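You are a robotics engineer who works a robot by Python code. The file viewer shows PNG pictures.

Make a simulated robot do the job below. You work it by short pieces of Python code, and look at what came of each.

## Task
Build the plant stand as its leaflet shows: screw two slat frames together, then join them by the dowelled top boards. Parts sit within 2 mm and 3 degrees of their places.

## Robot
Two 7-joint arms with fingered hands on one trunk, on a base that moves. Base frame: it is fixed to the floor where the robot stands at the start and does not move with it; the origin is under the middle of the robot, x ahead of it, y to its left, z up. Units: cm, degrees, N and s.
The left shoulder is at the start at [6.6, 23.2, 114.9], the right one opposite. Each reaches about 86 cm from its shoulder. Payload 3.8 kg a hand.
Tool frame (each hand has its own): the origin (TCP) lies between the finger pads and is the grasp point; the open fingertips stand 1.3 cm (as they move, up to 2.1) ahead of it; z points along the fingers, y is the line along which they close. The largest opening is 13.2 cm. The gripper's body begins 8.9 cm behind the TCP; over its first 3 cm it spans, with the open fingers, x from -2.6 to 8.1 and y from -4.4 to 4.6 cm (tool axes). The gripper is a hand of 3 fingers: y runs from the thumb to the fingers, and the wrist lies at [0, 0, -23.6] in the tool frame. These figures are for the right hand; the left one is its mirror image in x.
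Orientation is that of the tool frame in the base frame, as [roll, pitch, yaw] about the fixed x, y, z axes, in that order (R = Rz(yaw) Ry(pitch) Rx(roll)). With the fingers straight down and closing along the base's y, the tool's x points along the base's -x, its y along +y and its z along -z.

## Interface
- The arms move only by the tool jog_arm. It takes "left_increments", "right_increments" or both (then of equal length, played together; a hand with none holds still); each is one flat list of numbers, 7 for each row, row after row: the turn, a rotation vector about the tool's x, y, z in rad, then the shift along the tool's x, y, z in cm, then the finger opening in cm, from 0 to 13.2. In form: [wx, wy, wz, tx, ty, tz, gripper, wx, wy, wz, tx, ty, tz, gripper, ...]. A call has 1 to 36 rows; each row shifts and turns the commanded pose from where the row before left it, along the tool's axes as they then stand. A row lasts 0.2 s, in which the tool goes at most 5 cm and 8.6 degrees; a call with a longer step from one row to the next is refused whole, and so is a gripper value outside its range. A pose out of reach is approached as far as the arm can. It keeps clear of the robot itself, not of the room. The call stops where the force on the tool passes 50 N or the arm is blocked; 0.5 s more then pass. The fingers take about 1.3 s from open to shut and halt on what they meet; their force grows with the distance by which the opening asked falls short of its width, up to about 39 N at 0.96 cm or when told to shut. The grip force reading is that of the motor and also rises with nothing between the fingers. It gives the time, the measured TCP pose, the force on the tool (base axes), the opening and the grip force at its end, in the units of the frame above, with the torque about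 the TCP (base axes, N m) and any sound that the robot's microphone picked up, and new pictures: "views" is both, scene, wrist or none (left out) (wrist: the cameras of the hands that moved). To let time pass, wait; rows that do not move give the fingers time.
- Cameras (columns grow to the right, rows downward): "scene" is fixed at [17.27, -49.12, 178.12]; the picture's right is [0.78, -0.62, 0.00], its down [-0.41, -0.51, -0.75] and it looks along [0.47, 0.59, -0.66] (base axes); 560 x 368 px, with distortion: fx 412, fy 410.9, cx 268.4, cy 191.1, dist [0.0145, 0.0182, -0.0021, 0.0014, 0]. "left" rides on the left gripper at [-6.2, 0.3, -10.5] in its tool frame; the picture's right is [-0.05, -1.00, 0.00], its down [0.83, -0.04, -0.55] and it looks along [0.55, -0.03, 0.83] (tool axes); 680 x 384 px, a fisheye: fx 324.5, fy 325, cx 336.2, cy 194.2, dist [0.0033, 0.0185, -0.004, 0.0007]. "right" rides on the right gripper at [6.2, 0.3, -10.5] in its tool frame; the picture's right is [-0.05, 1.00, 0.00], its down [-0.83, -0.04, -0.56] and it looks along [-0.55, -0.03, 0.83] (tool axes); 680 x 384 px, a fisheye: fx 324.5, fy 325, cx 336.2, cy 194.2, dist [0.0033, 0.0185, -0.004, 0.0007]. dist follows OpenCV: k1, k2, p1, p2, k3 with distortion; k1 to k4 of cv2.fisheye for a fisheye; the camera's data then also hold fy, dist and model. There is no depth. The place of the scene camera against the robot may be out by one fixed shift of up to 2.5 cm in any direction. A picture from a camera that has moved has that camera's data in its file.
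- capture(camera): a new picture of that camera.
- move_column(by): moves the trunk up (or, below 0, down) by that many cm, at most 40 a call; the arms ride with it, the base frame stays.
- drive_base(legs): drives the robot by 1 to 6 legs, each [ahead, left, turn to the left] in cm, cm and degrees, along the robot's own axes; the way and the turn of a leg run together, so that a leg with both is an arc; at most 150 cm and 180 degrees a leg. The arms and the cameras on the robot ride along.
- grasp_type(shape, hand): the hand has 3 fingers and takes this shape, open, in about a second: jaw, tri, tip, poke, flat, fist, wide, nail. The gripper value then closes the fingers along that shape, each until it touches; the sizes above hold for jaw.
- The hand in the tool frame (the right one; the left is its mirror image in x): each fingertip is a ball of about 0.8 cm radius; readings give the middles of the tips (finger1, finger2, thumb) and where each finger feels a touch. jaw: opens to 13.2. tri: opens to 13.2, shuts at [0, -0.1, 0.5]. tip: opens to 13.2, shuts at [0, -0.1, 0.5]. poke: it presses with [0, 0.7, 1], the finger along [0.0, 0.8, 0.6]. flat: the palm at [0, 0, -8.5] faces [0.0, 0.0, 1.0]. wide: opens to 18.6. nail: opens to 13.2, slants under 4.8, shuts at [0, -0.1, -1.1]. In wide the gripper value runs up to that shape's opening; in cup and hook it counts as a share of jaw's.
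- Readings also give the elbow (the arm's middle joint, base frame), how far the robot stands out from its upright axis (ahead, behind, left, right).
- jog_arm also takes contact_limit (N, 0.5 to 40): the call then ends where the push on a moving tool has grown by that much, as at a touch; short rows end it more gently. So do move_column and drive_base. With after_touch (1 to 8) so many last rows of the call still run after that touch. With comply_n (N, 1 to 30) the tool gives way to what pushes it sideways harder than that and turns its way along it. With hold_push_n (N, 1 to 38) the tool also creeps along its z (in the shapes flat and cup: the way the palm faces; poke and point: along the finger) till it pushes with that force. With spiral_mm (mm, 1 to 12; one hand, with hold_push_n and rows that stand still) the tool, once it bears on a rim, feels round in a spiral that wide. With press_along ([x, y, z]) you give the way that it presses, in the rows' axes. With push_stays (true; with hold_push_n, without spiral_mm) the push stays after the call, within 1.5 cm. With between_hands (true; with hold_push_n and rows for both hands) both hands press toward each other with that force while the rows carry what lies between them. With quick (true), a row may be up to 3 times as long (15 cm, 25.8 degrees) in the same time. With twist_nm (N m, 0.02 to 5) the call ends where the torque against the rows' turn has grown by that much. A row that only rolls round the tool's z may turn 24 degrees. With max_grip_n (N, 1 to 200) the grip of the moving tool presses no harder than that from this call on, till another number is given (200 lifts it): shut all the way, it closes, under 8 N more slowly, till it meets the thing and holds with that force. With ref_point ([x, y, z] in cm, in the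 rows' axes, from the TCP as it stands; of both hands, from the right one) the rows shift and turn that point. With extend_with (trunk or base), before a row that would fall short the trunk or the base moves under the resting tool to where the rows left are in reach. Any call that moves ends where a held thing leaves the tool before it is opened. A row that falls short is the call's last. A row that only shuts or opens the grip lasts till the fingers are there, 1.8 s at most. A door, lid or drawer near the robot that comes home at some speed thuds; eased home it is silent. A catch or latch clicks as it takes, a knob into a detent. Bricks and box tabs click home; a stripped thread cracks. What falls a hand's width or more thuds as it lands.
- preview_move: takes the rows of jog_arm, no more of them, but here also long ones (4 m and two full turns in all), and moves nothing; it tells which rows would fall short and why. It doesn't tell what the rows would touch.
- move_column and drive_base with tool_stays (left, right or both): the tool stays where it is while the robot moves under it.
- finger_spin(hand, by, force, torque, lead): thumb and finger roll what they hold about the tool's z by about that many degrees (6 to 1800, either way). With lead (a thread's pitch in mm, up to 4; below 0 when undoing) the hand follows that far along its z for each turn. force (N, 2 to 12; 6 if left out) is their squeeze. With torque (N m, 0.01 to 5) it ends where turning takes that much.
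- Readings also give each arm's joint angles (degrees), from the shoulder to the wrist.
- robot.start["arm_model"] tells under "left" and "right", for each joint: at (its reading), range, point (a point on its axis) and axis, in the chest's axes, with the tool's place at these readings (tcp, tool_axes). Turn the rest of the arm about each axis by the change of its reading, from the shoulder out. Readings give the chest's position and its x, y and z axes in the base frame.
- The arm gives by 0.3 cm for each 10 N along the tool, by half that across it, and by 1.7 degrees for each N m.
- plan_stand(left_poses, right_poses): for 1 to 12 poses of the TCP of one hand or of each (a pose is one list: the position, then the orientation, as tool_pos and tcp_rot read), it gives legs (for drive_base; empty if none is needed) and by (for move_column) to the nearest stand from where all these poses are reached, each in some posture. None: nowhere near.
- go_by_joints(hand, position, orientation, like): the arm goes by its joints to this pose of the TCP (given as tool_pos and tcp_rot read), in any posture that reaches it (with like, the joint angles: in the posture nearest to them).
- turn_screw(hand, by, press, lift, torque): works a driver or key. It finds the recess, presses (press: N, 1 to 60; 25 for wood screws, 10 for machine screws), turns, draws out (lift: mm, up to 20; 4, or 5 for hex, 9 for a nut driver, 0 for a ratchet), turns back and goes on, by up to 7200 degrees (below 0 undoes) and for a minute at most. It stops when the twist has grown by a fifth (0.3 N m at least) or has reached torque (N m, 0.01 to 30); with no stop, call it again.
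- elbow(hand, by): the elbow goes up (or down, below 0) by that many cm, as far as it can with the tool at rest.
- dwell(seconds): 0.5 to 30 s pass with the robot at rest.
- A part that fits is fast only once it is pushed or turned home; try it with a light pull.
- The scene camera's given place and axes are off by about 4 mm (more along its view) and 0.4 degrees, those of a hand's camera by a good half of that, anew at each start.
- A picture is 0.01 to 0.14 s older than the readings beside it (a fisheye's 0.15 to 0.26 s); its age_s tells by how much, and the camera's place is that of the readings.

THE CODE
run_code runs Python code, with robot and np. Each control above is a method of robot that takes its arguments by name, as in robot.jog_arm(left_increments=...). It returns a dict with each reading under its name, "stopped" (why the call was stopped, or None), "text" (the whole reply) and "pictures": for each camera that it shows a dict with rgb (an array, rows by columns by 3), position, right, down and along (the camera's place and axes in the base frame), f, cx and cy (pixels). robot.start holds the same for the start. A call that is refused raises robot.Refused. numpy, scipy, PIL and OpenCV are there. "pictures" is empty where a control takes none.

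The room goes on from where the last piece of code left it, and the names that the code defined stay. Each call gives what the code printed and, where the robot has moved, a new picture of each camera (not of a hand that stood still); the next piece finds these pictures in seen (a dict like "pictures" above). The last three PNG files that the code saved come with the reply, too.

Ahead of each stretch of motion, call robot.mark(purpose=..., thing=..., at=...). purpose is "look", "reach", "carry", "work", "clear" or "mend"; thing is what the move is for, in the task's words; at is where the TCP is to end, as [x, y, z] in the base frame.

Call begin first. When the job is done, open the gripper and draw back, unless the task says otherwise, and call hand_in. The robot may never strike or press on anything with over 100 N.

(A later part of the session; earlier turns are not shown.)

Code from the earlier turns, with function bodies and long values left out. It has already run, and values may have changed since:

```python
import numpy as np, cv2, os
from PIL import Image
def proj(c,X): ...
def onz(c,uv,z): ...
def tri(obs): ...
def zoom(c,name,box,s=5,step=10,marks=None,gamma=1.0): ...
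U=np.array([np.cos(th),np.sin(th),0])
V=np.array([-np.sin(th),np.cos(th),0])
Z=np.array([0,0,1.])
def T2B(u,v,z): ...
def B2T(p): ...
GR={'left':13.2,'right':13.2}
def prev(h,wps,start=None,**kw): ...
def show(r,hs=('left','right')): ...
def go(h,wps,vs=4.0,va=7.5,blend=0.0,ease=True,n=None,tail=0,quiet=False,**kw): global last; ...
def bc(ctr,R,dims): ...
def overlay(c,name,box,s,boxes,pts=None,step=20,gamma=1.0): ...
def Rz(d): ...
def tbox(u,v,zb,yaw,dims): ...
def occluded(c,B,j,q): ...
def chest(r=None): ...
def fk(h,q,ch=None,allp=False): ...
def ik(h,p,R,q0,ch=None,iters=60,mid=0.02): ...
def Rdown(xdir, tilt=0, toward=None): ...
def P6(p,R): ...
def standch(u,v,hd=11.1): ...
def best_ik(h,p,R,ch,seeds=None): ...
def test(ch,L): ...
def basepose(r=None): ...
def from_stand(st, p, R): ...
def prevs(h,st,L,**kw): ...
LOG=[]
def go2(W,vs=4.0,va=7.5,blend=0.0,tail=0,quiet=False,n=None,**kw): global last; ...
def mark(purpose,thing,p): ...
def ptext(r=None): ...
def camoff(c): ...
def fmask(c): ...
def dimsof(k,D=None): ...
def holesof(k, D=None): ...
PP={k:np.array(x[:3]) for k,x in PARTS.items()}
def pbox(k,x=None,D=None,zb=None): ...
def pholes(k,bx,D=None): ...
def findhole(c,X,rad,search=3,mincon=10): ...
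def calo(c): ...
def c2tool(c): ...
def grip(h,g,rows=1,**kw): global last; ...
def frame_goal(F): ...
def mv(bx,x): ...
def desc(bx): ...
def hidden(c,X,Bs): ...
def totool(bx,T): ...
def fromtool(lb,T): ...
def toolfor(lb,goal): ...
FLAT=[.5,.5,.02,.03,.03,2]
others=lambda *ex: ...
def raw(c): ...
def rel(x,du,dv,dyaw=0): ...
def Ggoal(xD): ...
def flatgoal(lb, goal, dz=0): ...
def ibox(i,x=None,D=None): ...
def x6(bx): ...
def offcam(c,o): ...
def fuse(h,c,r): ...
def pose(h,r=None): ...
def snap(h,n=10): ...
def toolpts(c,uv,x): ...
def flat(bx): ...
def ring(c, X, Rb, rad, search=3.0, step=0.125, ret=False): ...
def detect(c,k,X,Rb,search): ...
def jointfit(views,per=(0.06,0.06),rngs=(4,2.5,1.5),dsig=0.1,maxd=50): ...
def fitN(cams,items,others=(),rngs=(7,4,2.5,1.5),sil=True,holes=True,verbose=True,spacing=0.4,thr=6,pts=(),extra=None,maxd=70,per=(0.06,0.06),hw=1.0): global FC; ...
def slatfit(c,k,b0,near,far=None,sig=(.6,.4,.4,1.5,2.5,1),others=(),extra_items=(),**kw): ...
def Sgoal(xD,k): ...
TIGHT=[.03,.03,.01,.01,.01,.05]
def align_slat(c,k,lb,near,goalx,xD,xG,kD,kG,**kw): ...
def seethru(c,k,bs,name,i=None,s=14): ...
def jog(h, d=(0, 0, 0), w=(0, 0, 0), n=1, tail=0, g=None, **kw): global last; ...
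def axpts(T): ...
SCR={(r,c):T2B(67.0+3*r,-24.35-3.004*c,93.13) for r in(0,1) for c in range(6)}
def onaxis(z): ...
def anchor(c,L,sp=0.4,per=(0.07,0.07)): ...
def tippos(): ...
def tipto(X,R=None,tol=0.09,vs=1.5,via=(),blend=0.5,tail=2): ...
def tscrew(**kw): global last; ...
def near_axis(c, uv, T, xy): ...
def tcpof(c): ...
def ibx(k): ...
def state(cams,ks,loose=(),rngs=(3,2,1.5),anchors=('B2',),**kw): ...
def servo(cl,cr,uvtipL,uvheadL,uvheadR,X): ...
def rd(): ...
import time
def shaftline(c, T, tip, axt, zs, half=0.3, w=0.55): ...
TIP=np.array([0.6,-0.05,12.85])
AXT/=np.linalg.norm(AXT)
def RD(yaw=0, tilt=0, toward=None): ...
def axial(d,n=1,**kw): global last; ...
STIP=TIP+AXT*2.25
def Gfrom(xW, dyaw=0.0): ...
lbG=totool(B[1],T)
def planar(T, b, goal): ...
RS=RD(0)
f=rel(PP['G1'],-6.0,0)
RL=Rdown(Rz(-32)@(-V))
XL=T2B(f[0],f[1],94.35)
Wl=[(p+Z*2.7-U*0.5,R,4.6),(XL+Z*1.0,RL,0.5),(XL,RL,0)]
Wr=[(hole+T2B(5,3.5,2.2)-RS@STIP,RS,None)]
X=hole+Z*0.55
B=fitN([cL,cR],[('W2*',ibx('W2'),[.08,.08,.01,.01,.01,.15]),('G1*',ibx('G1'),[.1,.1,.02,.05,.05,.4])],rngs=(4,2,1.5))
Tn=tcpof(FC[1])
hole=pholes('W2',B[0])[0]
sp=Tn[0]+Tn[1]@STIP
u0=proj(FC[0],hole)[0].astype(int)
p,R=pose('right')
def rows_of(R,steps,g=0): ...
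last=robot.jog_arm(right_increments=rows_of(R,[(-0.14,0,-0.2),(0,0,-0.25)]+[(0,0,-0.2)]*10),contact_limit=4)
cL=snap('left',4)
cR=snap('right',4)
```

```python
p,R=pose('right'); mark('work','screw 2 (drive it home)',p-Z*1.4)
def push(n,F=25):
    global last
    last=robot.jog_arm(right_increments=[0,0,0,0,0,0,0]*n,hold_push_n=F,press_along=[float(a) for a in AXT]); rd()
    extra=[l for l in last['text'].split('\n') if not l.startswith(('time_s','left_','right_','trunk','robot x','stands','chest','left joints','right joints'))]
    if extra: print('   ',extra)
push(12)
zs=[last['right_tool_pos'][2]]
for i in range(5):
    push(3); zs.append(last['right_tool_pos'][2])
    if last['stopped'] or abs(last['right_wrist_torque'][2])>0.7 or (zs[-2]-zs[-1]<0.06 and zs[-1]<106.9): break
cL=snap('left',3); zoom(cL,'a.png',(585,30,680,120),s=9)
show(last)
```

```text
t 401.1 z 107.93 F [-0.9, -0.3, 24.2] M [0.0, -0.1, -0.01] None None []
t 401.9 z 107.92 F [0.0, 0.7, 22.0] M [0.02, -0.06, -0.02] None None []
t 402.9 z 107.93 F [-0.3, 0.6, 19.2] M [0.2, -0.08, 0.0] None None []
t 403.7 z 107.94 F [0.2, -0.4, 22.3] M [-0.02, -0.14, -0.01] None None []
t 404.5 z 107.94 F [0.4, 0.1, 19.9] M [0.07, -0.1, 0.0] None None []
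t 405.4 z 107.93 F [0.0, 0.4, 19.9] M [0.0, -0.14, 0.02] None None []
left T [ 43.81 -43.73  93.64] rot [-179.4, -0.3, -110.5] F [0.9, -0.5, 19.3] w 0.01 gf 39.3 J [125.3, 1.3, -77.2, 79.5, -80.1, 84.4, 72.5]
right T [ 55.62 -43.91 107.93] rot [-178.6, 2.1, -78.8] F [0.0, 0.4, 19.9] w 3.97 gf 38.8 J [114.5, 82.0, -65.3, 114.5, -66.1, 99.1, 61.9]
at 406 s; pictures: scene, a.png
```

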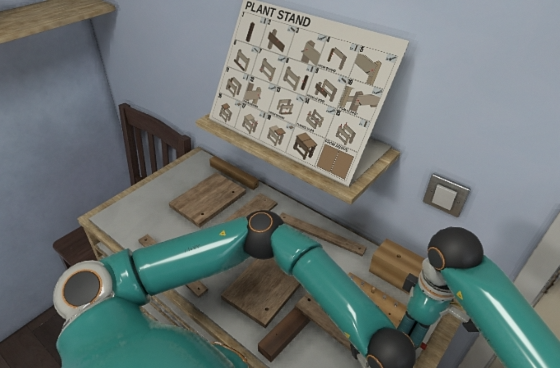

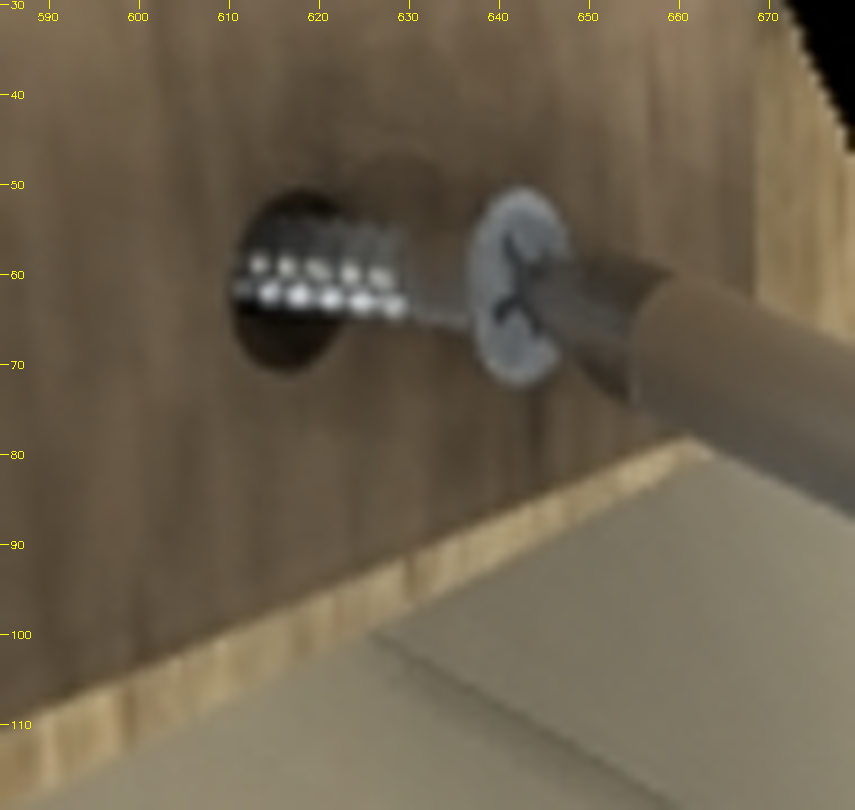

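```python
p,R=pose('right'); mark('mend','screw 2 (ease off)',p+Z*0.2)
axial(-0.9,n=3); print(B2T(tippos())); show(last,('right',))
cL=snap('left',4);cR=snap('right',4)
zoom(cL,'a.png',(585,30,680,120),s=9,marks=proj(cL,[hole,tippos()])); zoom(cR,'b.png',(300,40,380,120),s=10,marks=proj(cR,[hole,tippos()]))
```

```text
t 408.8 z 107.89 F [1.4, 0.2, 2.4] M [0.02, -0.08, -0.01] None None []
[ 55.87 -43.98  95.01]
right T [ 55.72 -43.85 107.89] rot [-179.1, 2.0, -78.8] F [1.4, 0.2, 2.4] w 3.97 gf 38.7 J [114.6, 81.9, -65.3, 114.2, -65.7, 99.5, 61.9]
at 409 s; pictures: scene, a.png, b.png
```

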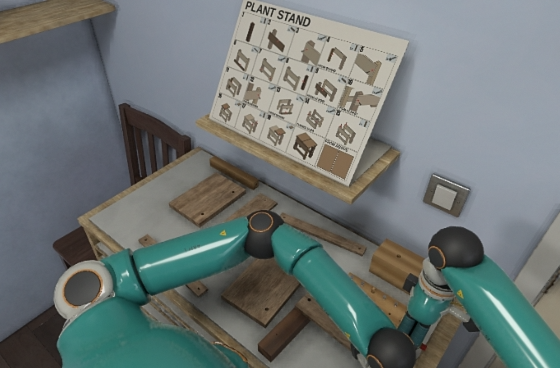

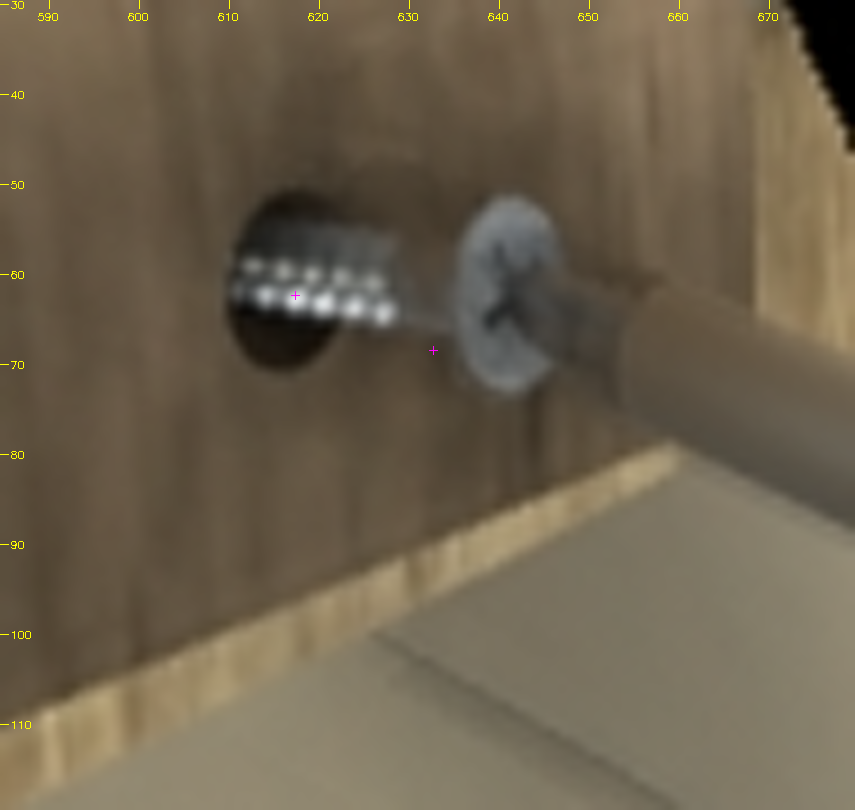

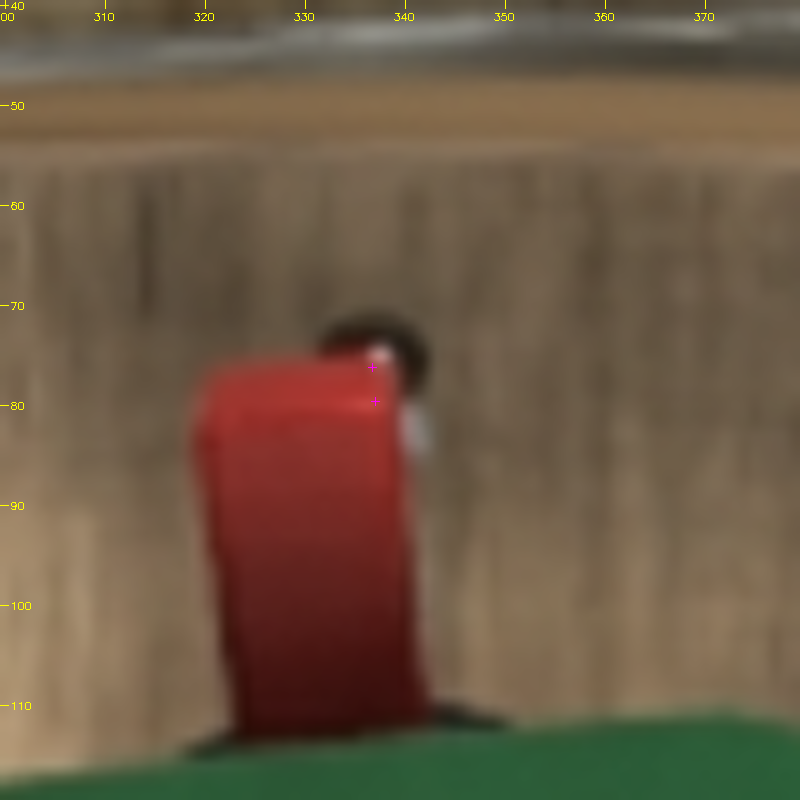

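```python
hL=onz(cL,(616.2,61.0),94.06)[0]; hd=onz(cL,(641.3,62.3),95.36)[0]; print(B2T(hd-hL))
p,R=pose('right'); d=B2T(hL-hd); d[2]=0.12
mark('mend','screw 2 (stand it upright)',p+T2B(*d))
jog('right',d,n=3,tail=2); rd()
cL=snap('left',4);cR=snap('right',4)
zoom(cL,'a.png',(585,30,680,120),s=9,marks=proj(cL,[hL,hL+Z*1.3])); zoom(cR,'b.png',(300,40,380,120),s=10,marks=proj(cR,[hL,hL+Z*1.3]))
```

```text
[0.13 0.28 1.3 ]
right T [ 55.47 -44.26 107.86] rot [-179.5, 1.8, -78.8] F [1.4, 0.4, 1.3] w 3.97 gf 39.1 J [114.3, 82.3, -65.3, 114.2, -65.7, 99.6, 61.4]
t 410.5 z 107.86 F [1.4, 0.4, 1.3] M [0.08, -0.03, 0.04] None None []
at 411 s; pictures: scene, right, a.png, b.png
```

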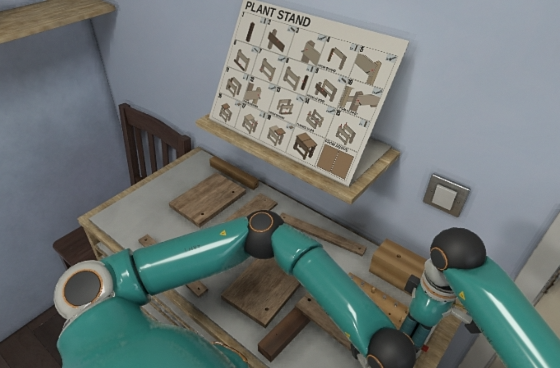

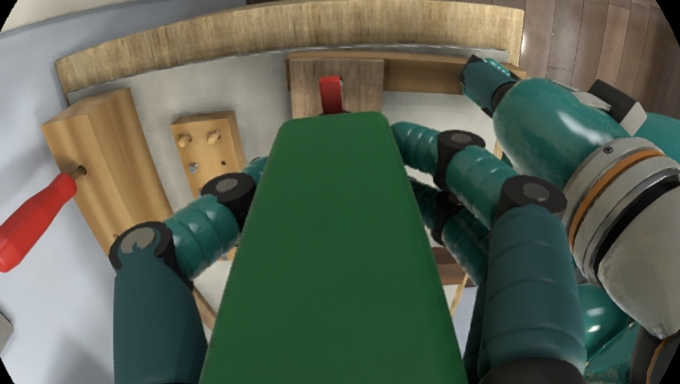

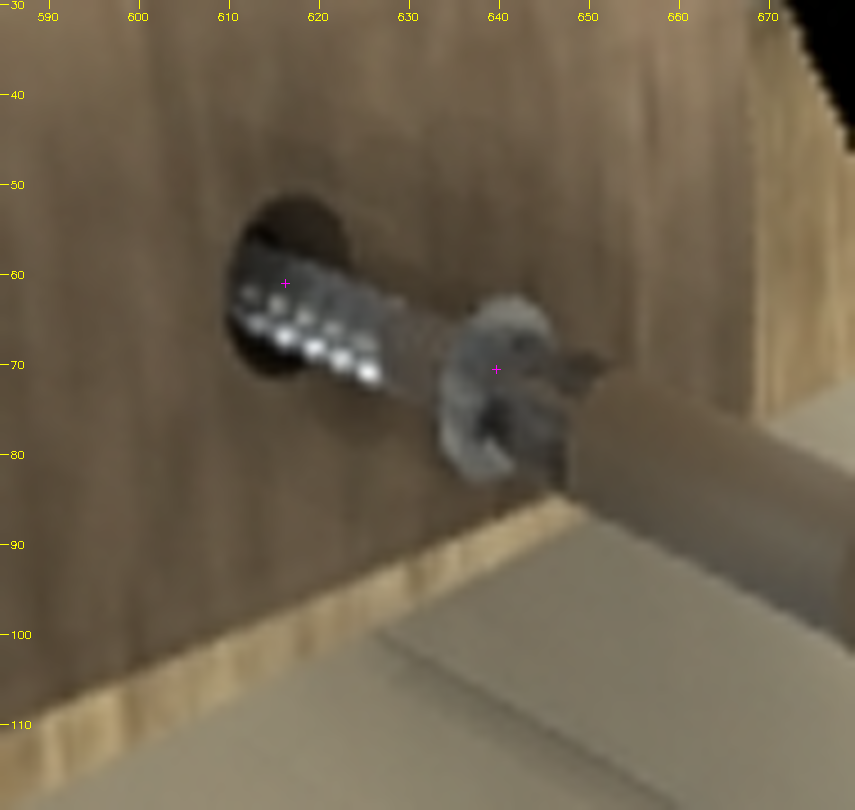

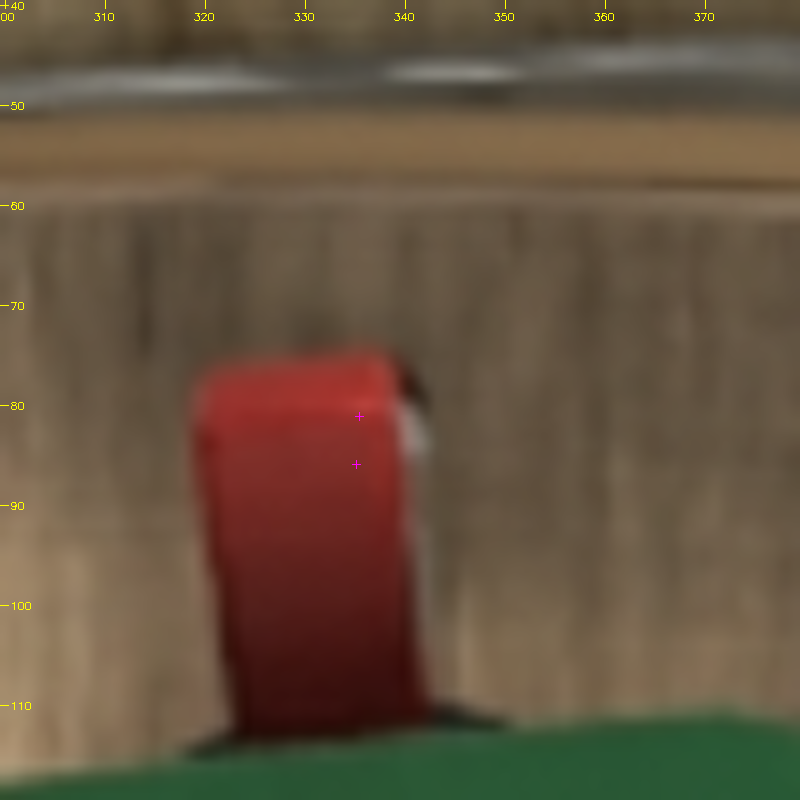

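```python
p,R=pose('right'); mark('work','screw 2 (start its thread)',p-Z*0.4)
last=robot.jog_arm(right_increments=rows_of(R,[(0,0.05,-0.15),(0,0,-0.15),(0,0,-0.15),(0,0,0),(0,0,0)])); rd()
ims=[]
for i in range(6):
    c=robot.capture(camera='left')['pictures']['left']; ims.append(cv2.resize(c['rgb'][40:100,600:670],None,fx=6,fy=6,interpolation=cv2.INTER_CUBIC)); time.sleep(0.15)
Image.fromarray(np.vstack([np.hstack(ims[:3]),np.hstack(ims[3:])])).save('a.png')
print(B2T(tippos()))
```

```text
t 411.6 z 107.7 F [0.3, -0.3, 9.7] M [-0.04, -0.05, 0.08] None None []
[ 55.69 -44.34  94.82]
at 414 s; pictures: scene, a.png
```

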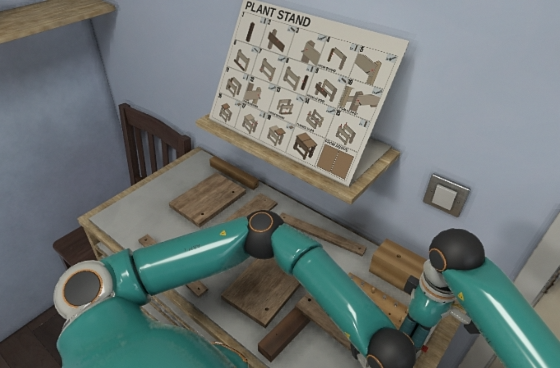

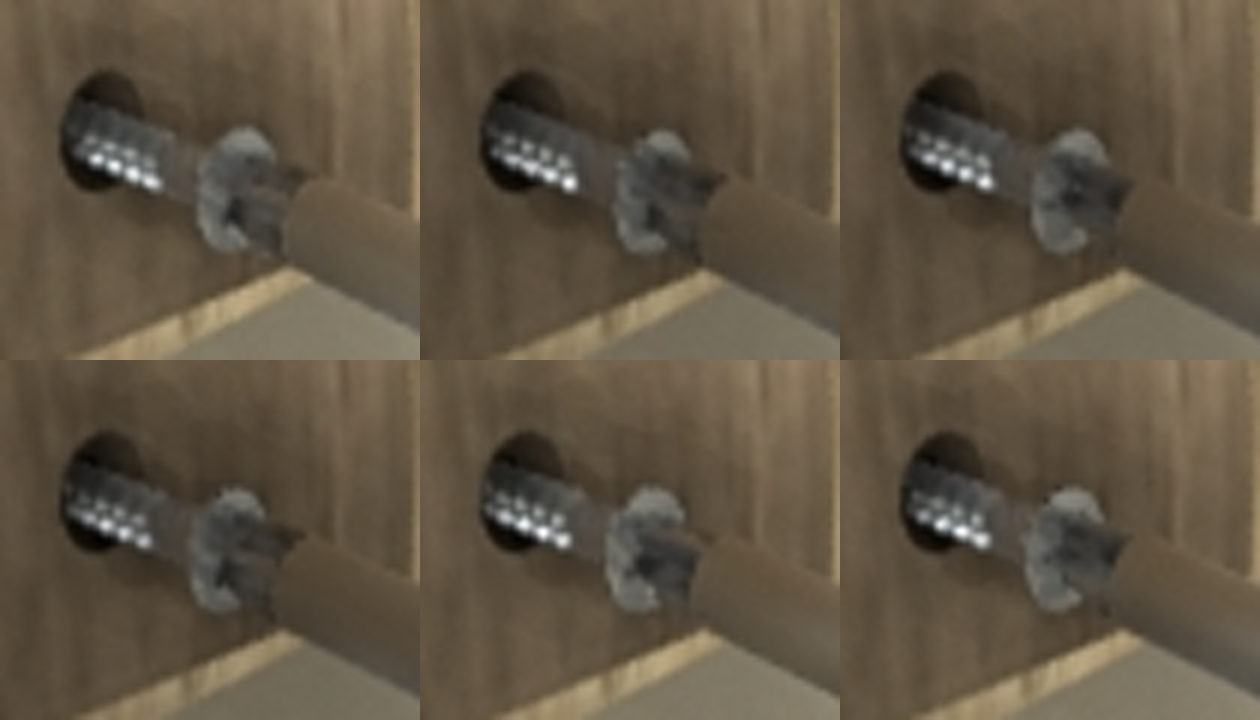

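```python
p,R=pose('right'); mark('work','screw 2 (drive it home)',p-Z*1.1)
push(8,15)
z0=last['right_tool_pos'][2]
if z0<107.5:
    zs=[z0]
    push(5,25); zs.append(last['right_tool_pos'][2])
    for i in range(6):
        push(2,25); zs.append(last['right_tool_pos'][2])
        if last['stopped'] or (zs[-2]-zs[-1]<0.06): break
cL=snap('left',3); zoom(cL,'a.png',(585,30,680,120),s=9)
show(last)
```

```text
t 417.4 z 107.48 F [-0.3, -1.2, 10.4] M [-0.07, -0.04, 0.17] None None []
t 418.9 z 107.04 F [-1.0, -1.5, 19.2] M [-0.14, -0.01, 0.12] None None []
t 419.5 z 106.88 F [0.2, -2.0, 18.1] M [-0.14, -0.04, 0.33] None None []
t 420.3 z 106.76 F [-0.3, -1.3, 19.9] M [-0.14, -0.08, 0.32] None None []
t 421.1 z 106.62 F [0.1, -1.3, 19.6] M [-0.12, -0.09, 0.37] None None []
t 421.9 z 106.55 F [-0.1, -0.8, 19.2] M [-0.07, 0.05, 0.41] None None []
t 422.6 z 106.31 F [-0.6, -1.7, 22.7] M [-0.09, -0.01, 0.58] None None []
t 423.3 z 106.31 F [-1.1, -1.4, 22.5] M [-0.07, 0.02, 0.59] None None []
left T [ 43.76 -43.7   93.65] rot [-179.4, -0.3, -110.5] F [0.9, 0.2, 19.6] w 0.01 gf 39.3 J [125.3, 1.3, -77.2, 79.5, -80.1, 84.4, 72.5]
right T [ 55.56 -44.05 106.31] rot [-179.1, 2.0, -77.7] F [-1.1, -1.4, 22.5] w 3.97 gf 39.4 J [112.3, 82.6, -65.4, 115.8, -67.2, 97.8, 60.7]
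at 424 s; pictures: scene, right, a.png
```

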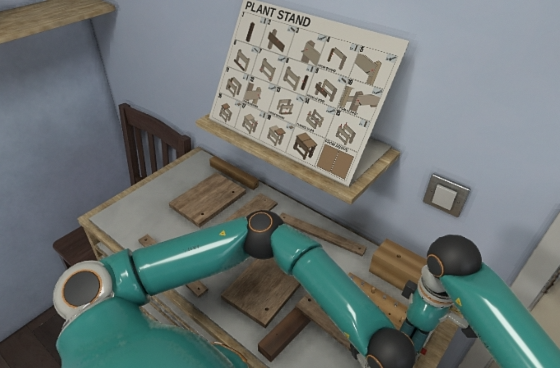

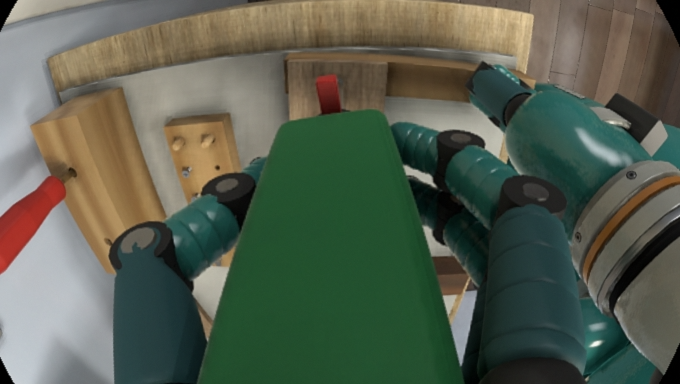

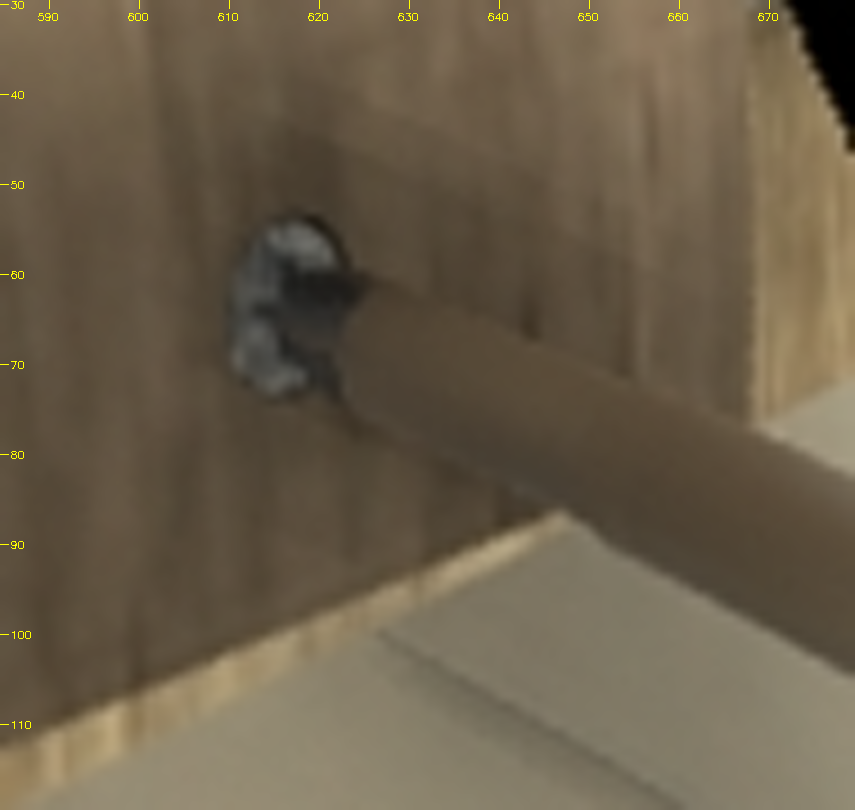

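```python
c0=robot.capture(camera='left')['pictures']['left']
push(3,32)
c1=robot.capture(camera='left')['pictures']['left']
Image.fromarray(np.hstack([cv2.resize(c['rgb'][40:100,600:660],None,fx=10,fy=10,interpolation=cv2.INTER_CUBIC) for c in (c0,c1)])).save('a.png')
```

```text
t 426.6 z 106.29 F [-1.5, -0.6, 28.9] M [-0.1, 0.02, 0.82] None None ['heard: click']
    ['heard: click']
at 427 s; pictures: scene, a.png
```

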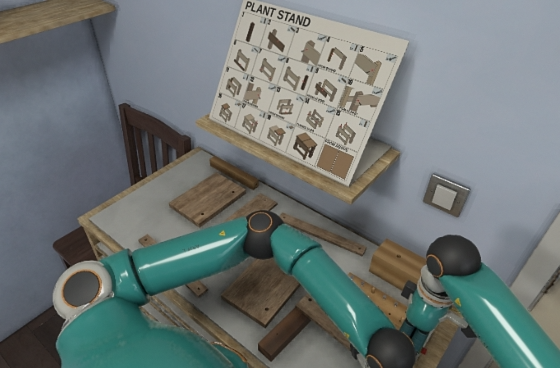

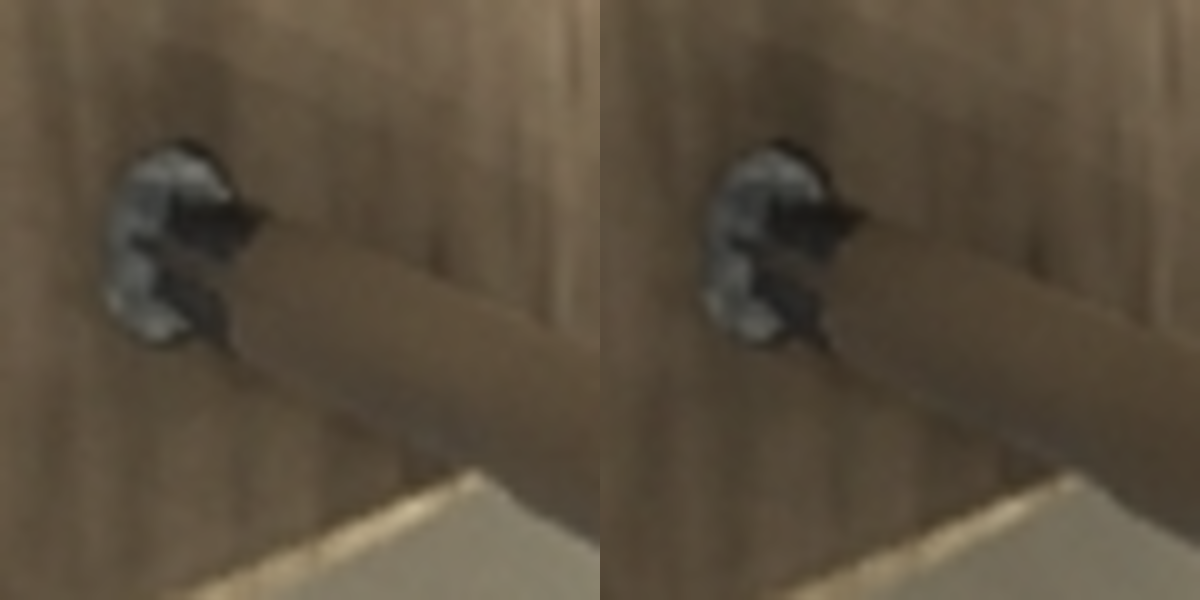

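```python
p,R=pose('right'); mark('clear','driver out of screw 2',p+Z*1.5)
rows=[]
for d in (0.5,0.6,0.6,0.7,0.4,0,0): rows+=[0,0,0]+[float(a) for a in -AXT*d]+[0]
last=robot.jog_arm(right_increments=rows); rd(); show(last,('right',))
cL=snap('left',8);cR=snap('right',8);cS=snap('scene',6)
B=fitN([cL,cR,cS],[('W2*',ibx('W2'),[.15,.15,.01,.01,.01,.4]),('G1*',ibx('G1'),[.15,.15,.02,.05,.05,.6]),('D2',ibx('D2'),[.15,.15,.02,.05,.05,.6]),('B2',ibx('B2'),TIGHT)],rngs=(4,2,1.5))
for k,b in zip(('W2','G1','D2'),B): PP[k]=flat(b); print(k,PP[k],B2T(pholes(k,b)).tolist())
zoom(cL,'a.png',(585,30,680,120),s=9,marks=proj(FC[0],[tippos()])); zoom(cR,'b.png',(300,40,380,120),s=10,marks=proj(FC[1],[tippos()]))
```

```text
t 428.8 z 107.68 F [-0.3, 0.1, -3.0] M [0.01, -0.01, -0.02] None None []
right T [ 55.76 -44.18 107.68] rot [-179.6, 1.9, -78.8] F [-0.3, 0.1, -3.0] w 3.96 gf 39.0 J [113.5, 82.0, -64.6, 114.1, -66.0, 99.9, 61.6]
fit n 351 med 0.1 inl 0.97 holes [[-0.5, -0.2], [0.1, -0.1]] cam [-0.04  0.04 -0.03 -0.01 -0.03 -0.01 -0.04 -0.   -0.03  0.02 -0.   -0.02 -0.02  0.   -0.   -0.   -0.01  0.  ]
  W2* ctr [ 56.48 -32.36  93.62] rpy [  0.    -0.   -92.99] moved [ 0.   -0.06  0.   -0.   -0.   -0.18]
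  G1* ctr [ 49.8  -44.04  91.66] rpy [-0.   -0.   -2.84] moved [-0.12 -0.01 -0.02 -0.   -0.   -0.27]
  D2 ctr [ 51.13 -20.71  91.7 ] rpy [ 0.    0.   -2.89] moved [ 0.11 -0.04  0.    0.    0.   -0.64]
  B2 ctr [55.77 -8.52 91.08] rpy [-0.    0.    4.06] moved [ 0.01 -0.    0.   -0.    0.    0.  ]
W2 [ 56.48 -32.36 -92.99] [[55.869189611519985, -44.139972049996864, 94.06512509698709], [57.099846415234936, -20.576884758900064, 94.06499050288427]]
G1 [ 49.8  -44.04  -2.84] [[55.787180489731746, -44.145770733921374, 93.12453725137306], [44.35820618070583, -43.57814212630165, 93.12370867621789]]
D2 [ 51.13 -20.71  -2.89] [[57.13525174344452, -20.557595062425364, 93.18050314349487], [45.70669511230649, -19.981617943290722, 93.18110829145762]]
at 429 s; pictures: scene, right, a.png, b.png
```

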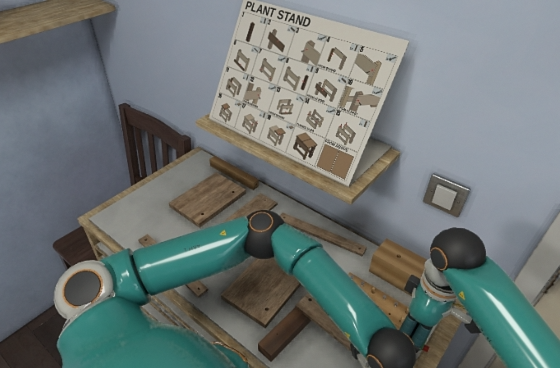

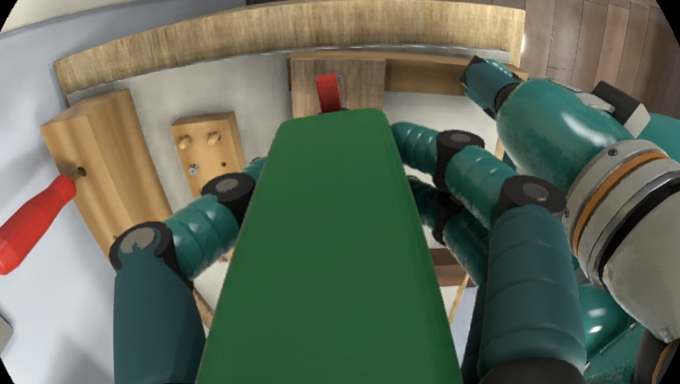

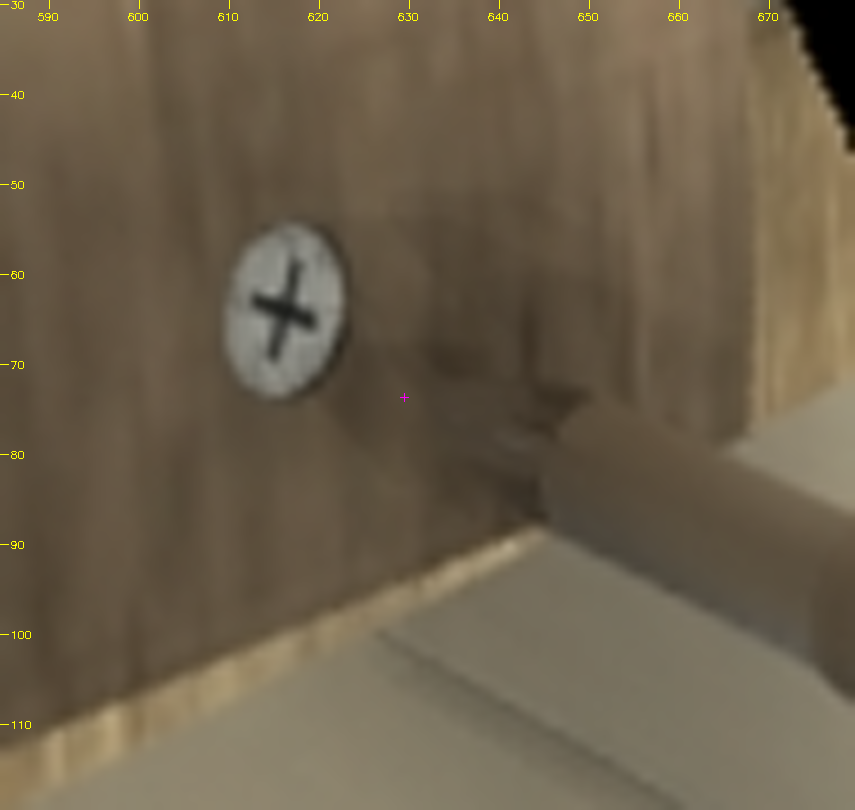

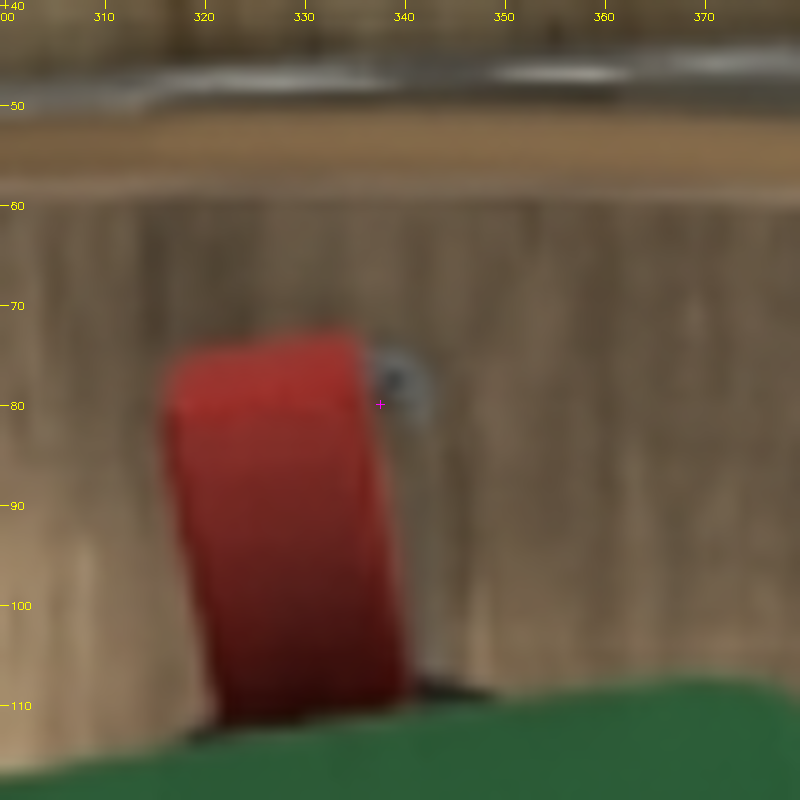

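```python
fL,fR=FC[0],FC[1]
def stretch(c,name,box,s,marks=None,lo=1,hi=99):
    c2=dict(c); x0,y0,x1,y1=box; im=c['rgb'].astype(float); a,b=np.percentile(im[y0:y1,x0:x1],[lo,hi]); c2['rgb']=np.clip((im-a)/(b-a)*255,0,255).astype(np.uint8); zoom(c2,name,box,s,marks=marks)
Tn=tcpof(fR)
ax=[Tn[0]+Tn[1]@(TIP-AXT*d) for d in (0,0.5,1,1.5,2,2.5)]
stretch(cL,'a.png',(620,55,680,115),14,marks=proj(fL,ax),hi=70)
ax=[Tn[0]+Tn[1]@(TIP-AXT*d) for d in (0,1,2,3,4,5,6)]
stretch(cR,'b.png',(320,65,360,120),16,marks=proj(fR,ax))
X2,e=tri([(fL,(616.3,64.2)),(fR,(338.6,77.8))]); print(B2T(X2),e)
cprev=[c for c in LOG if c['kind']=='left'][-2]
```

```text
[ 55.81 -44.22  94.03] [0.07, 0.07]
at 429 s; pictures: a.png, b.png
```

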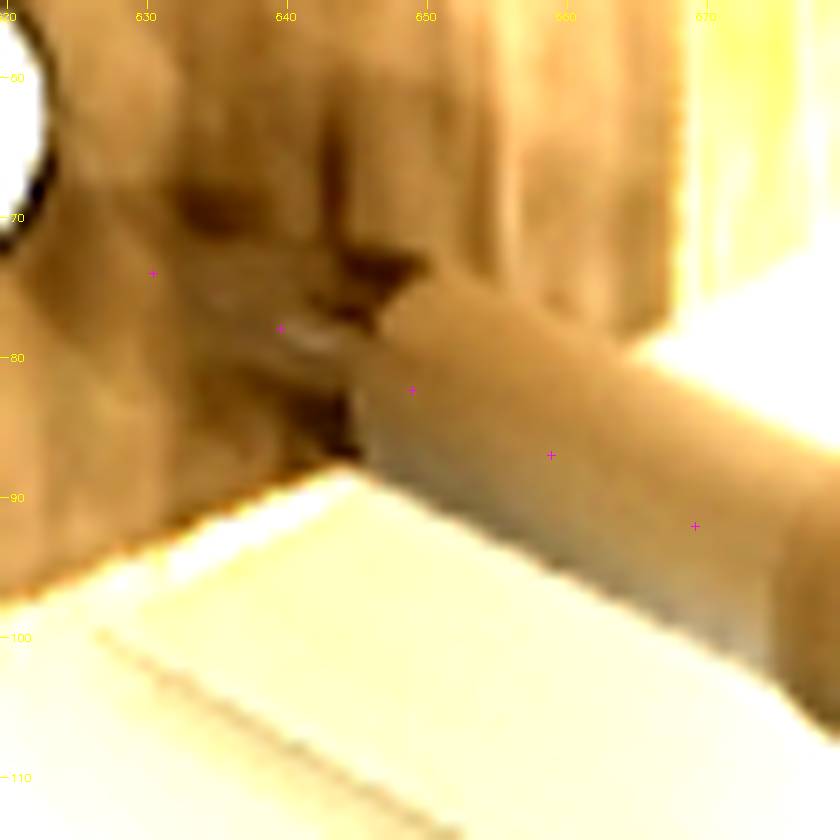

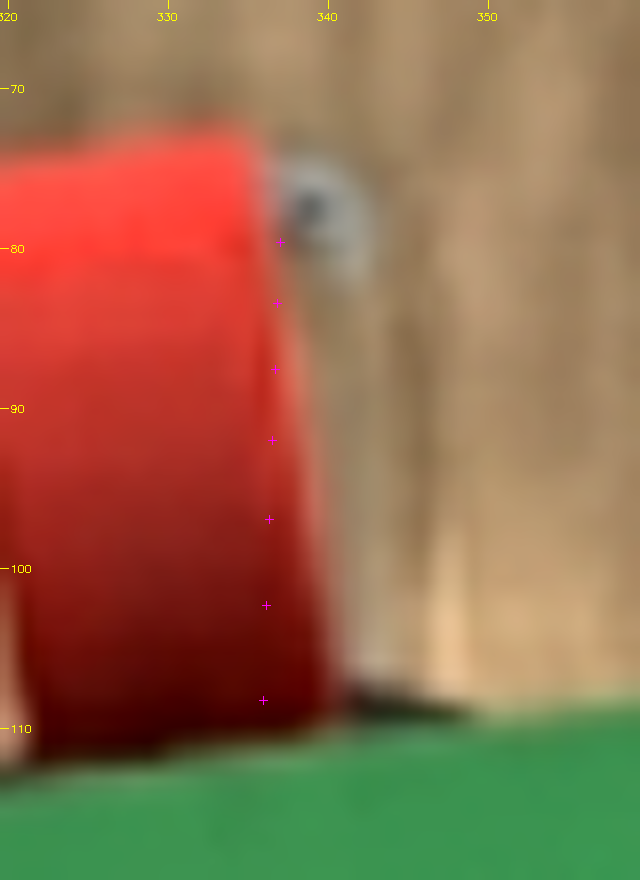

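```python
TIP=np.array([0.5,0.07,12.75]); STIP=TIP+AXT*2.25
xN=PP['N1']; RN=Rdown(Rz(xN[2]-90)@(-V)); XN=T2B(xN[0],xN[1],96.5)
p,R=pose('left')
Wl=[(p+Z*5,R,0),(T2B(45,-20,100),Rdown(Rz(-20)@(-V)),2),(T2B(45,8,99),RN,4.3),(XN,RN,4.3)]
print(prev('left',Wl,vs=4.5,blend=1.2))
test(chest(),[('N','left',(xN[0],xN[1],91),RN),('Np','left',(45,-31.8,94),RN)])
X=SCR[(1,4)]+Z*0.7
Wr=[(tippos()+Z*1.5-RS@TIP,RS,None),(X+Z*2-RS@TIP,RS,None),(X-RS@TIP,RS,None)]
print(prev('right',Wr,vs=3,blend=1.0))
```

```text
every row is in reach
left fingertips at the last pose, as now bent (base frame): [[41.4, 25.0, 96.0], [41.6, 22.6, 96.0], [40.0, 23.6, 96.2]]
N          l [ 84. 116. -73. 140. -82.  71.  41.] 0.0 0.0 elbow [ 22.  33. 124.]
Np         l [130.  23. -87. 106. -73.  73. 104.] 0.0 0.0 elbow [ 51.  -4. 126.]
every row is in reach
right fingertips at the last pose, as now bent (base frame): [[73.5, -23.8, 106.0], [72.8, -21.5, 106.1], [78.3, -21.7, 106.4]]
at 429 s; pictures: scene
```

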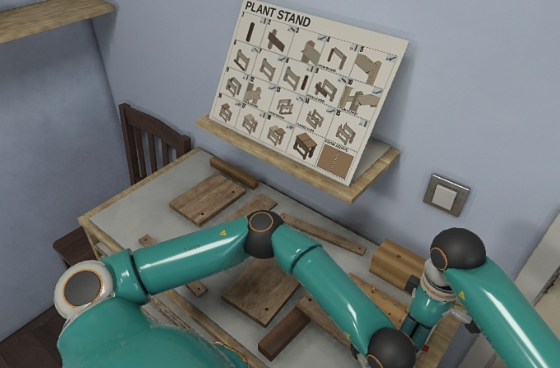

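```python
Wl=[(p+Z*5,R,0),(T2B(45,-20,100),Rdown(Rz(-20)@(-V)),3),(T2B(45,8,99),RN,6),(XN+Z*0.8,RN,8)]
mark('reach','narrow slat; screw 3',XN)
go2({'left':Wl,'right':Wr},vs=4.5,blend=1.2,tail=1)
last=robot.grasp_type(shape='nail',hand='left'); GR['left']=13.2; show(last,('left',)); print(last['left_fingertips'],last['left_shape'])
cL=snap('left',8);cR=snap('right',8);cS=snap('scene',8)
B=fitN([cL,cS],[('N1',ibx('N1'),FLAT),('B2',ibx('B2'),TIGHT),('D1',ibx('D1'),TIGHT)],rngs=(5,3,1.5))
overlay(FC[0],'a.png',(0,0,680,384),2,B)
zoom(cR,'b.png',(290,30,400,130),s=8,marks=proj(cR,[tippos()]+list(SCR.values())))
u0=proj(cS,tippos())[0].astype(int); zoom(cS,'c.png',(u0[0]-25,u0[1]-25,u0[0]+25,u0[1]+25),s=14,marks=proj(cS,[tippos(),SCR[(1,4)]]))
```

```text
left T [44.47 15.39 96.56] rot [179.6, 0.4, -82.6] F [-0.2, 0.4, 0.2] w 8.0 gf 0.0 J [96.8, 118.4, -73.0, 138.1, -72.9, 81.1, 38.7]
  err [ 0.24  0.06 -0.7 ] 0.6 t 433.7
right T [ 69.97 -36.29 106.57] rot [-179.7, 1.8, -78.8] F [0.0, 0.4, -3.0] w 3.96 gf 39.2 J [117.0, 55.0, -70.8, 77.4, -76.5, 101.0, 50.4]
  err [-0.03  0.01 -0.05] 0.18 t 433.7
left T [44.48 15.38 96.56] rot [179.6, 0.4, -82.6] F [-0.7, 0.1, 0.1] w 13.13 gf 0.1 J [96.8, 118.4, -73.0, 138.1, -72.9, 81.1, 38.7]
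[[-1.29, 7.36, 0.63], [1.2, 7.3, 0.57], [0.02, -7.42, 0.58]] nail
fit n 630 med 0.14 inl 0.94 holes [[-0.1, -0.2], [0.1, -0.1], [0.1, -0.1]] cam [-0.02  0.01 -0.05 -0.02  0.03 -0.01 -0.01  0.01 -0.   -0.01 -0.01  0.01]
  N1 ctr [44.29 15.28 90.65] rpy [ 0.   -0.   86.43] moved [ 0.01 -0.06 -0.01  0.    0.    0.02]
  B2 ctr [55.77 -8.54 91.08] rpy [-0.    0.    4.06] moved [ 0.01 -0.02 -0.   -0.    0.    0.  ]
  D1 ctr [62.22  4.46 91.7 ] rpy [  0.    -0.   178.04] moved [0.01 0.01 0.   0.   0.   0.01]
at 435 s; pictures: scene, right, left, a.png, b.png, c.png
```

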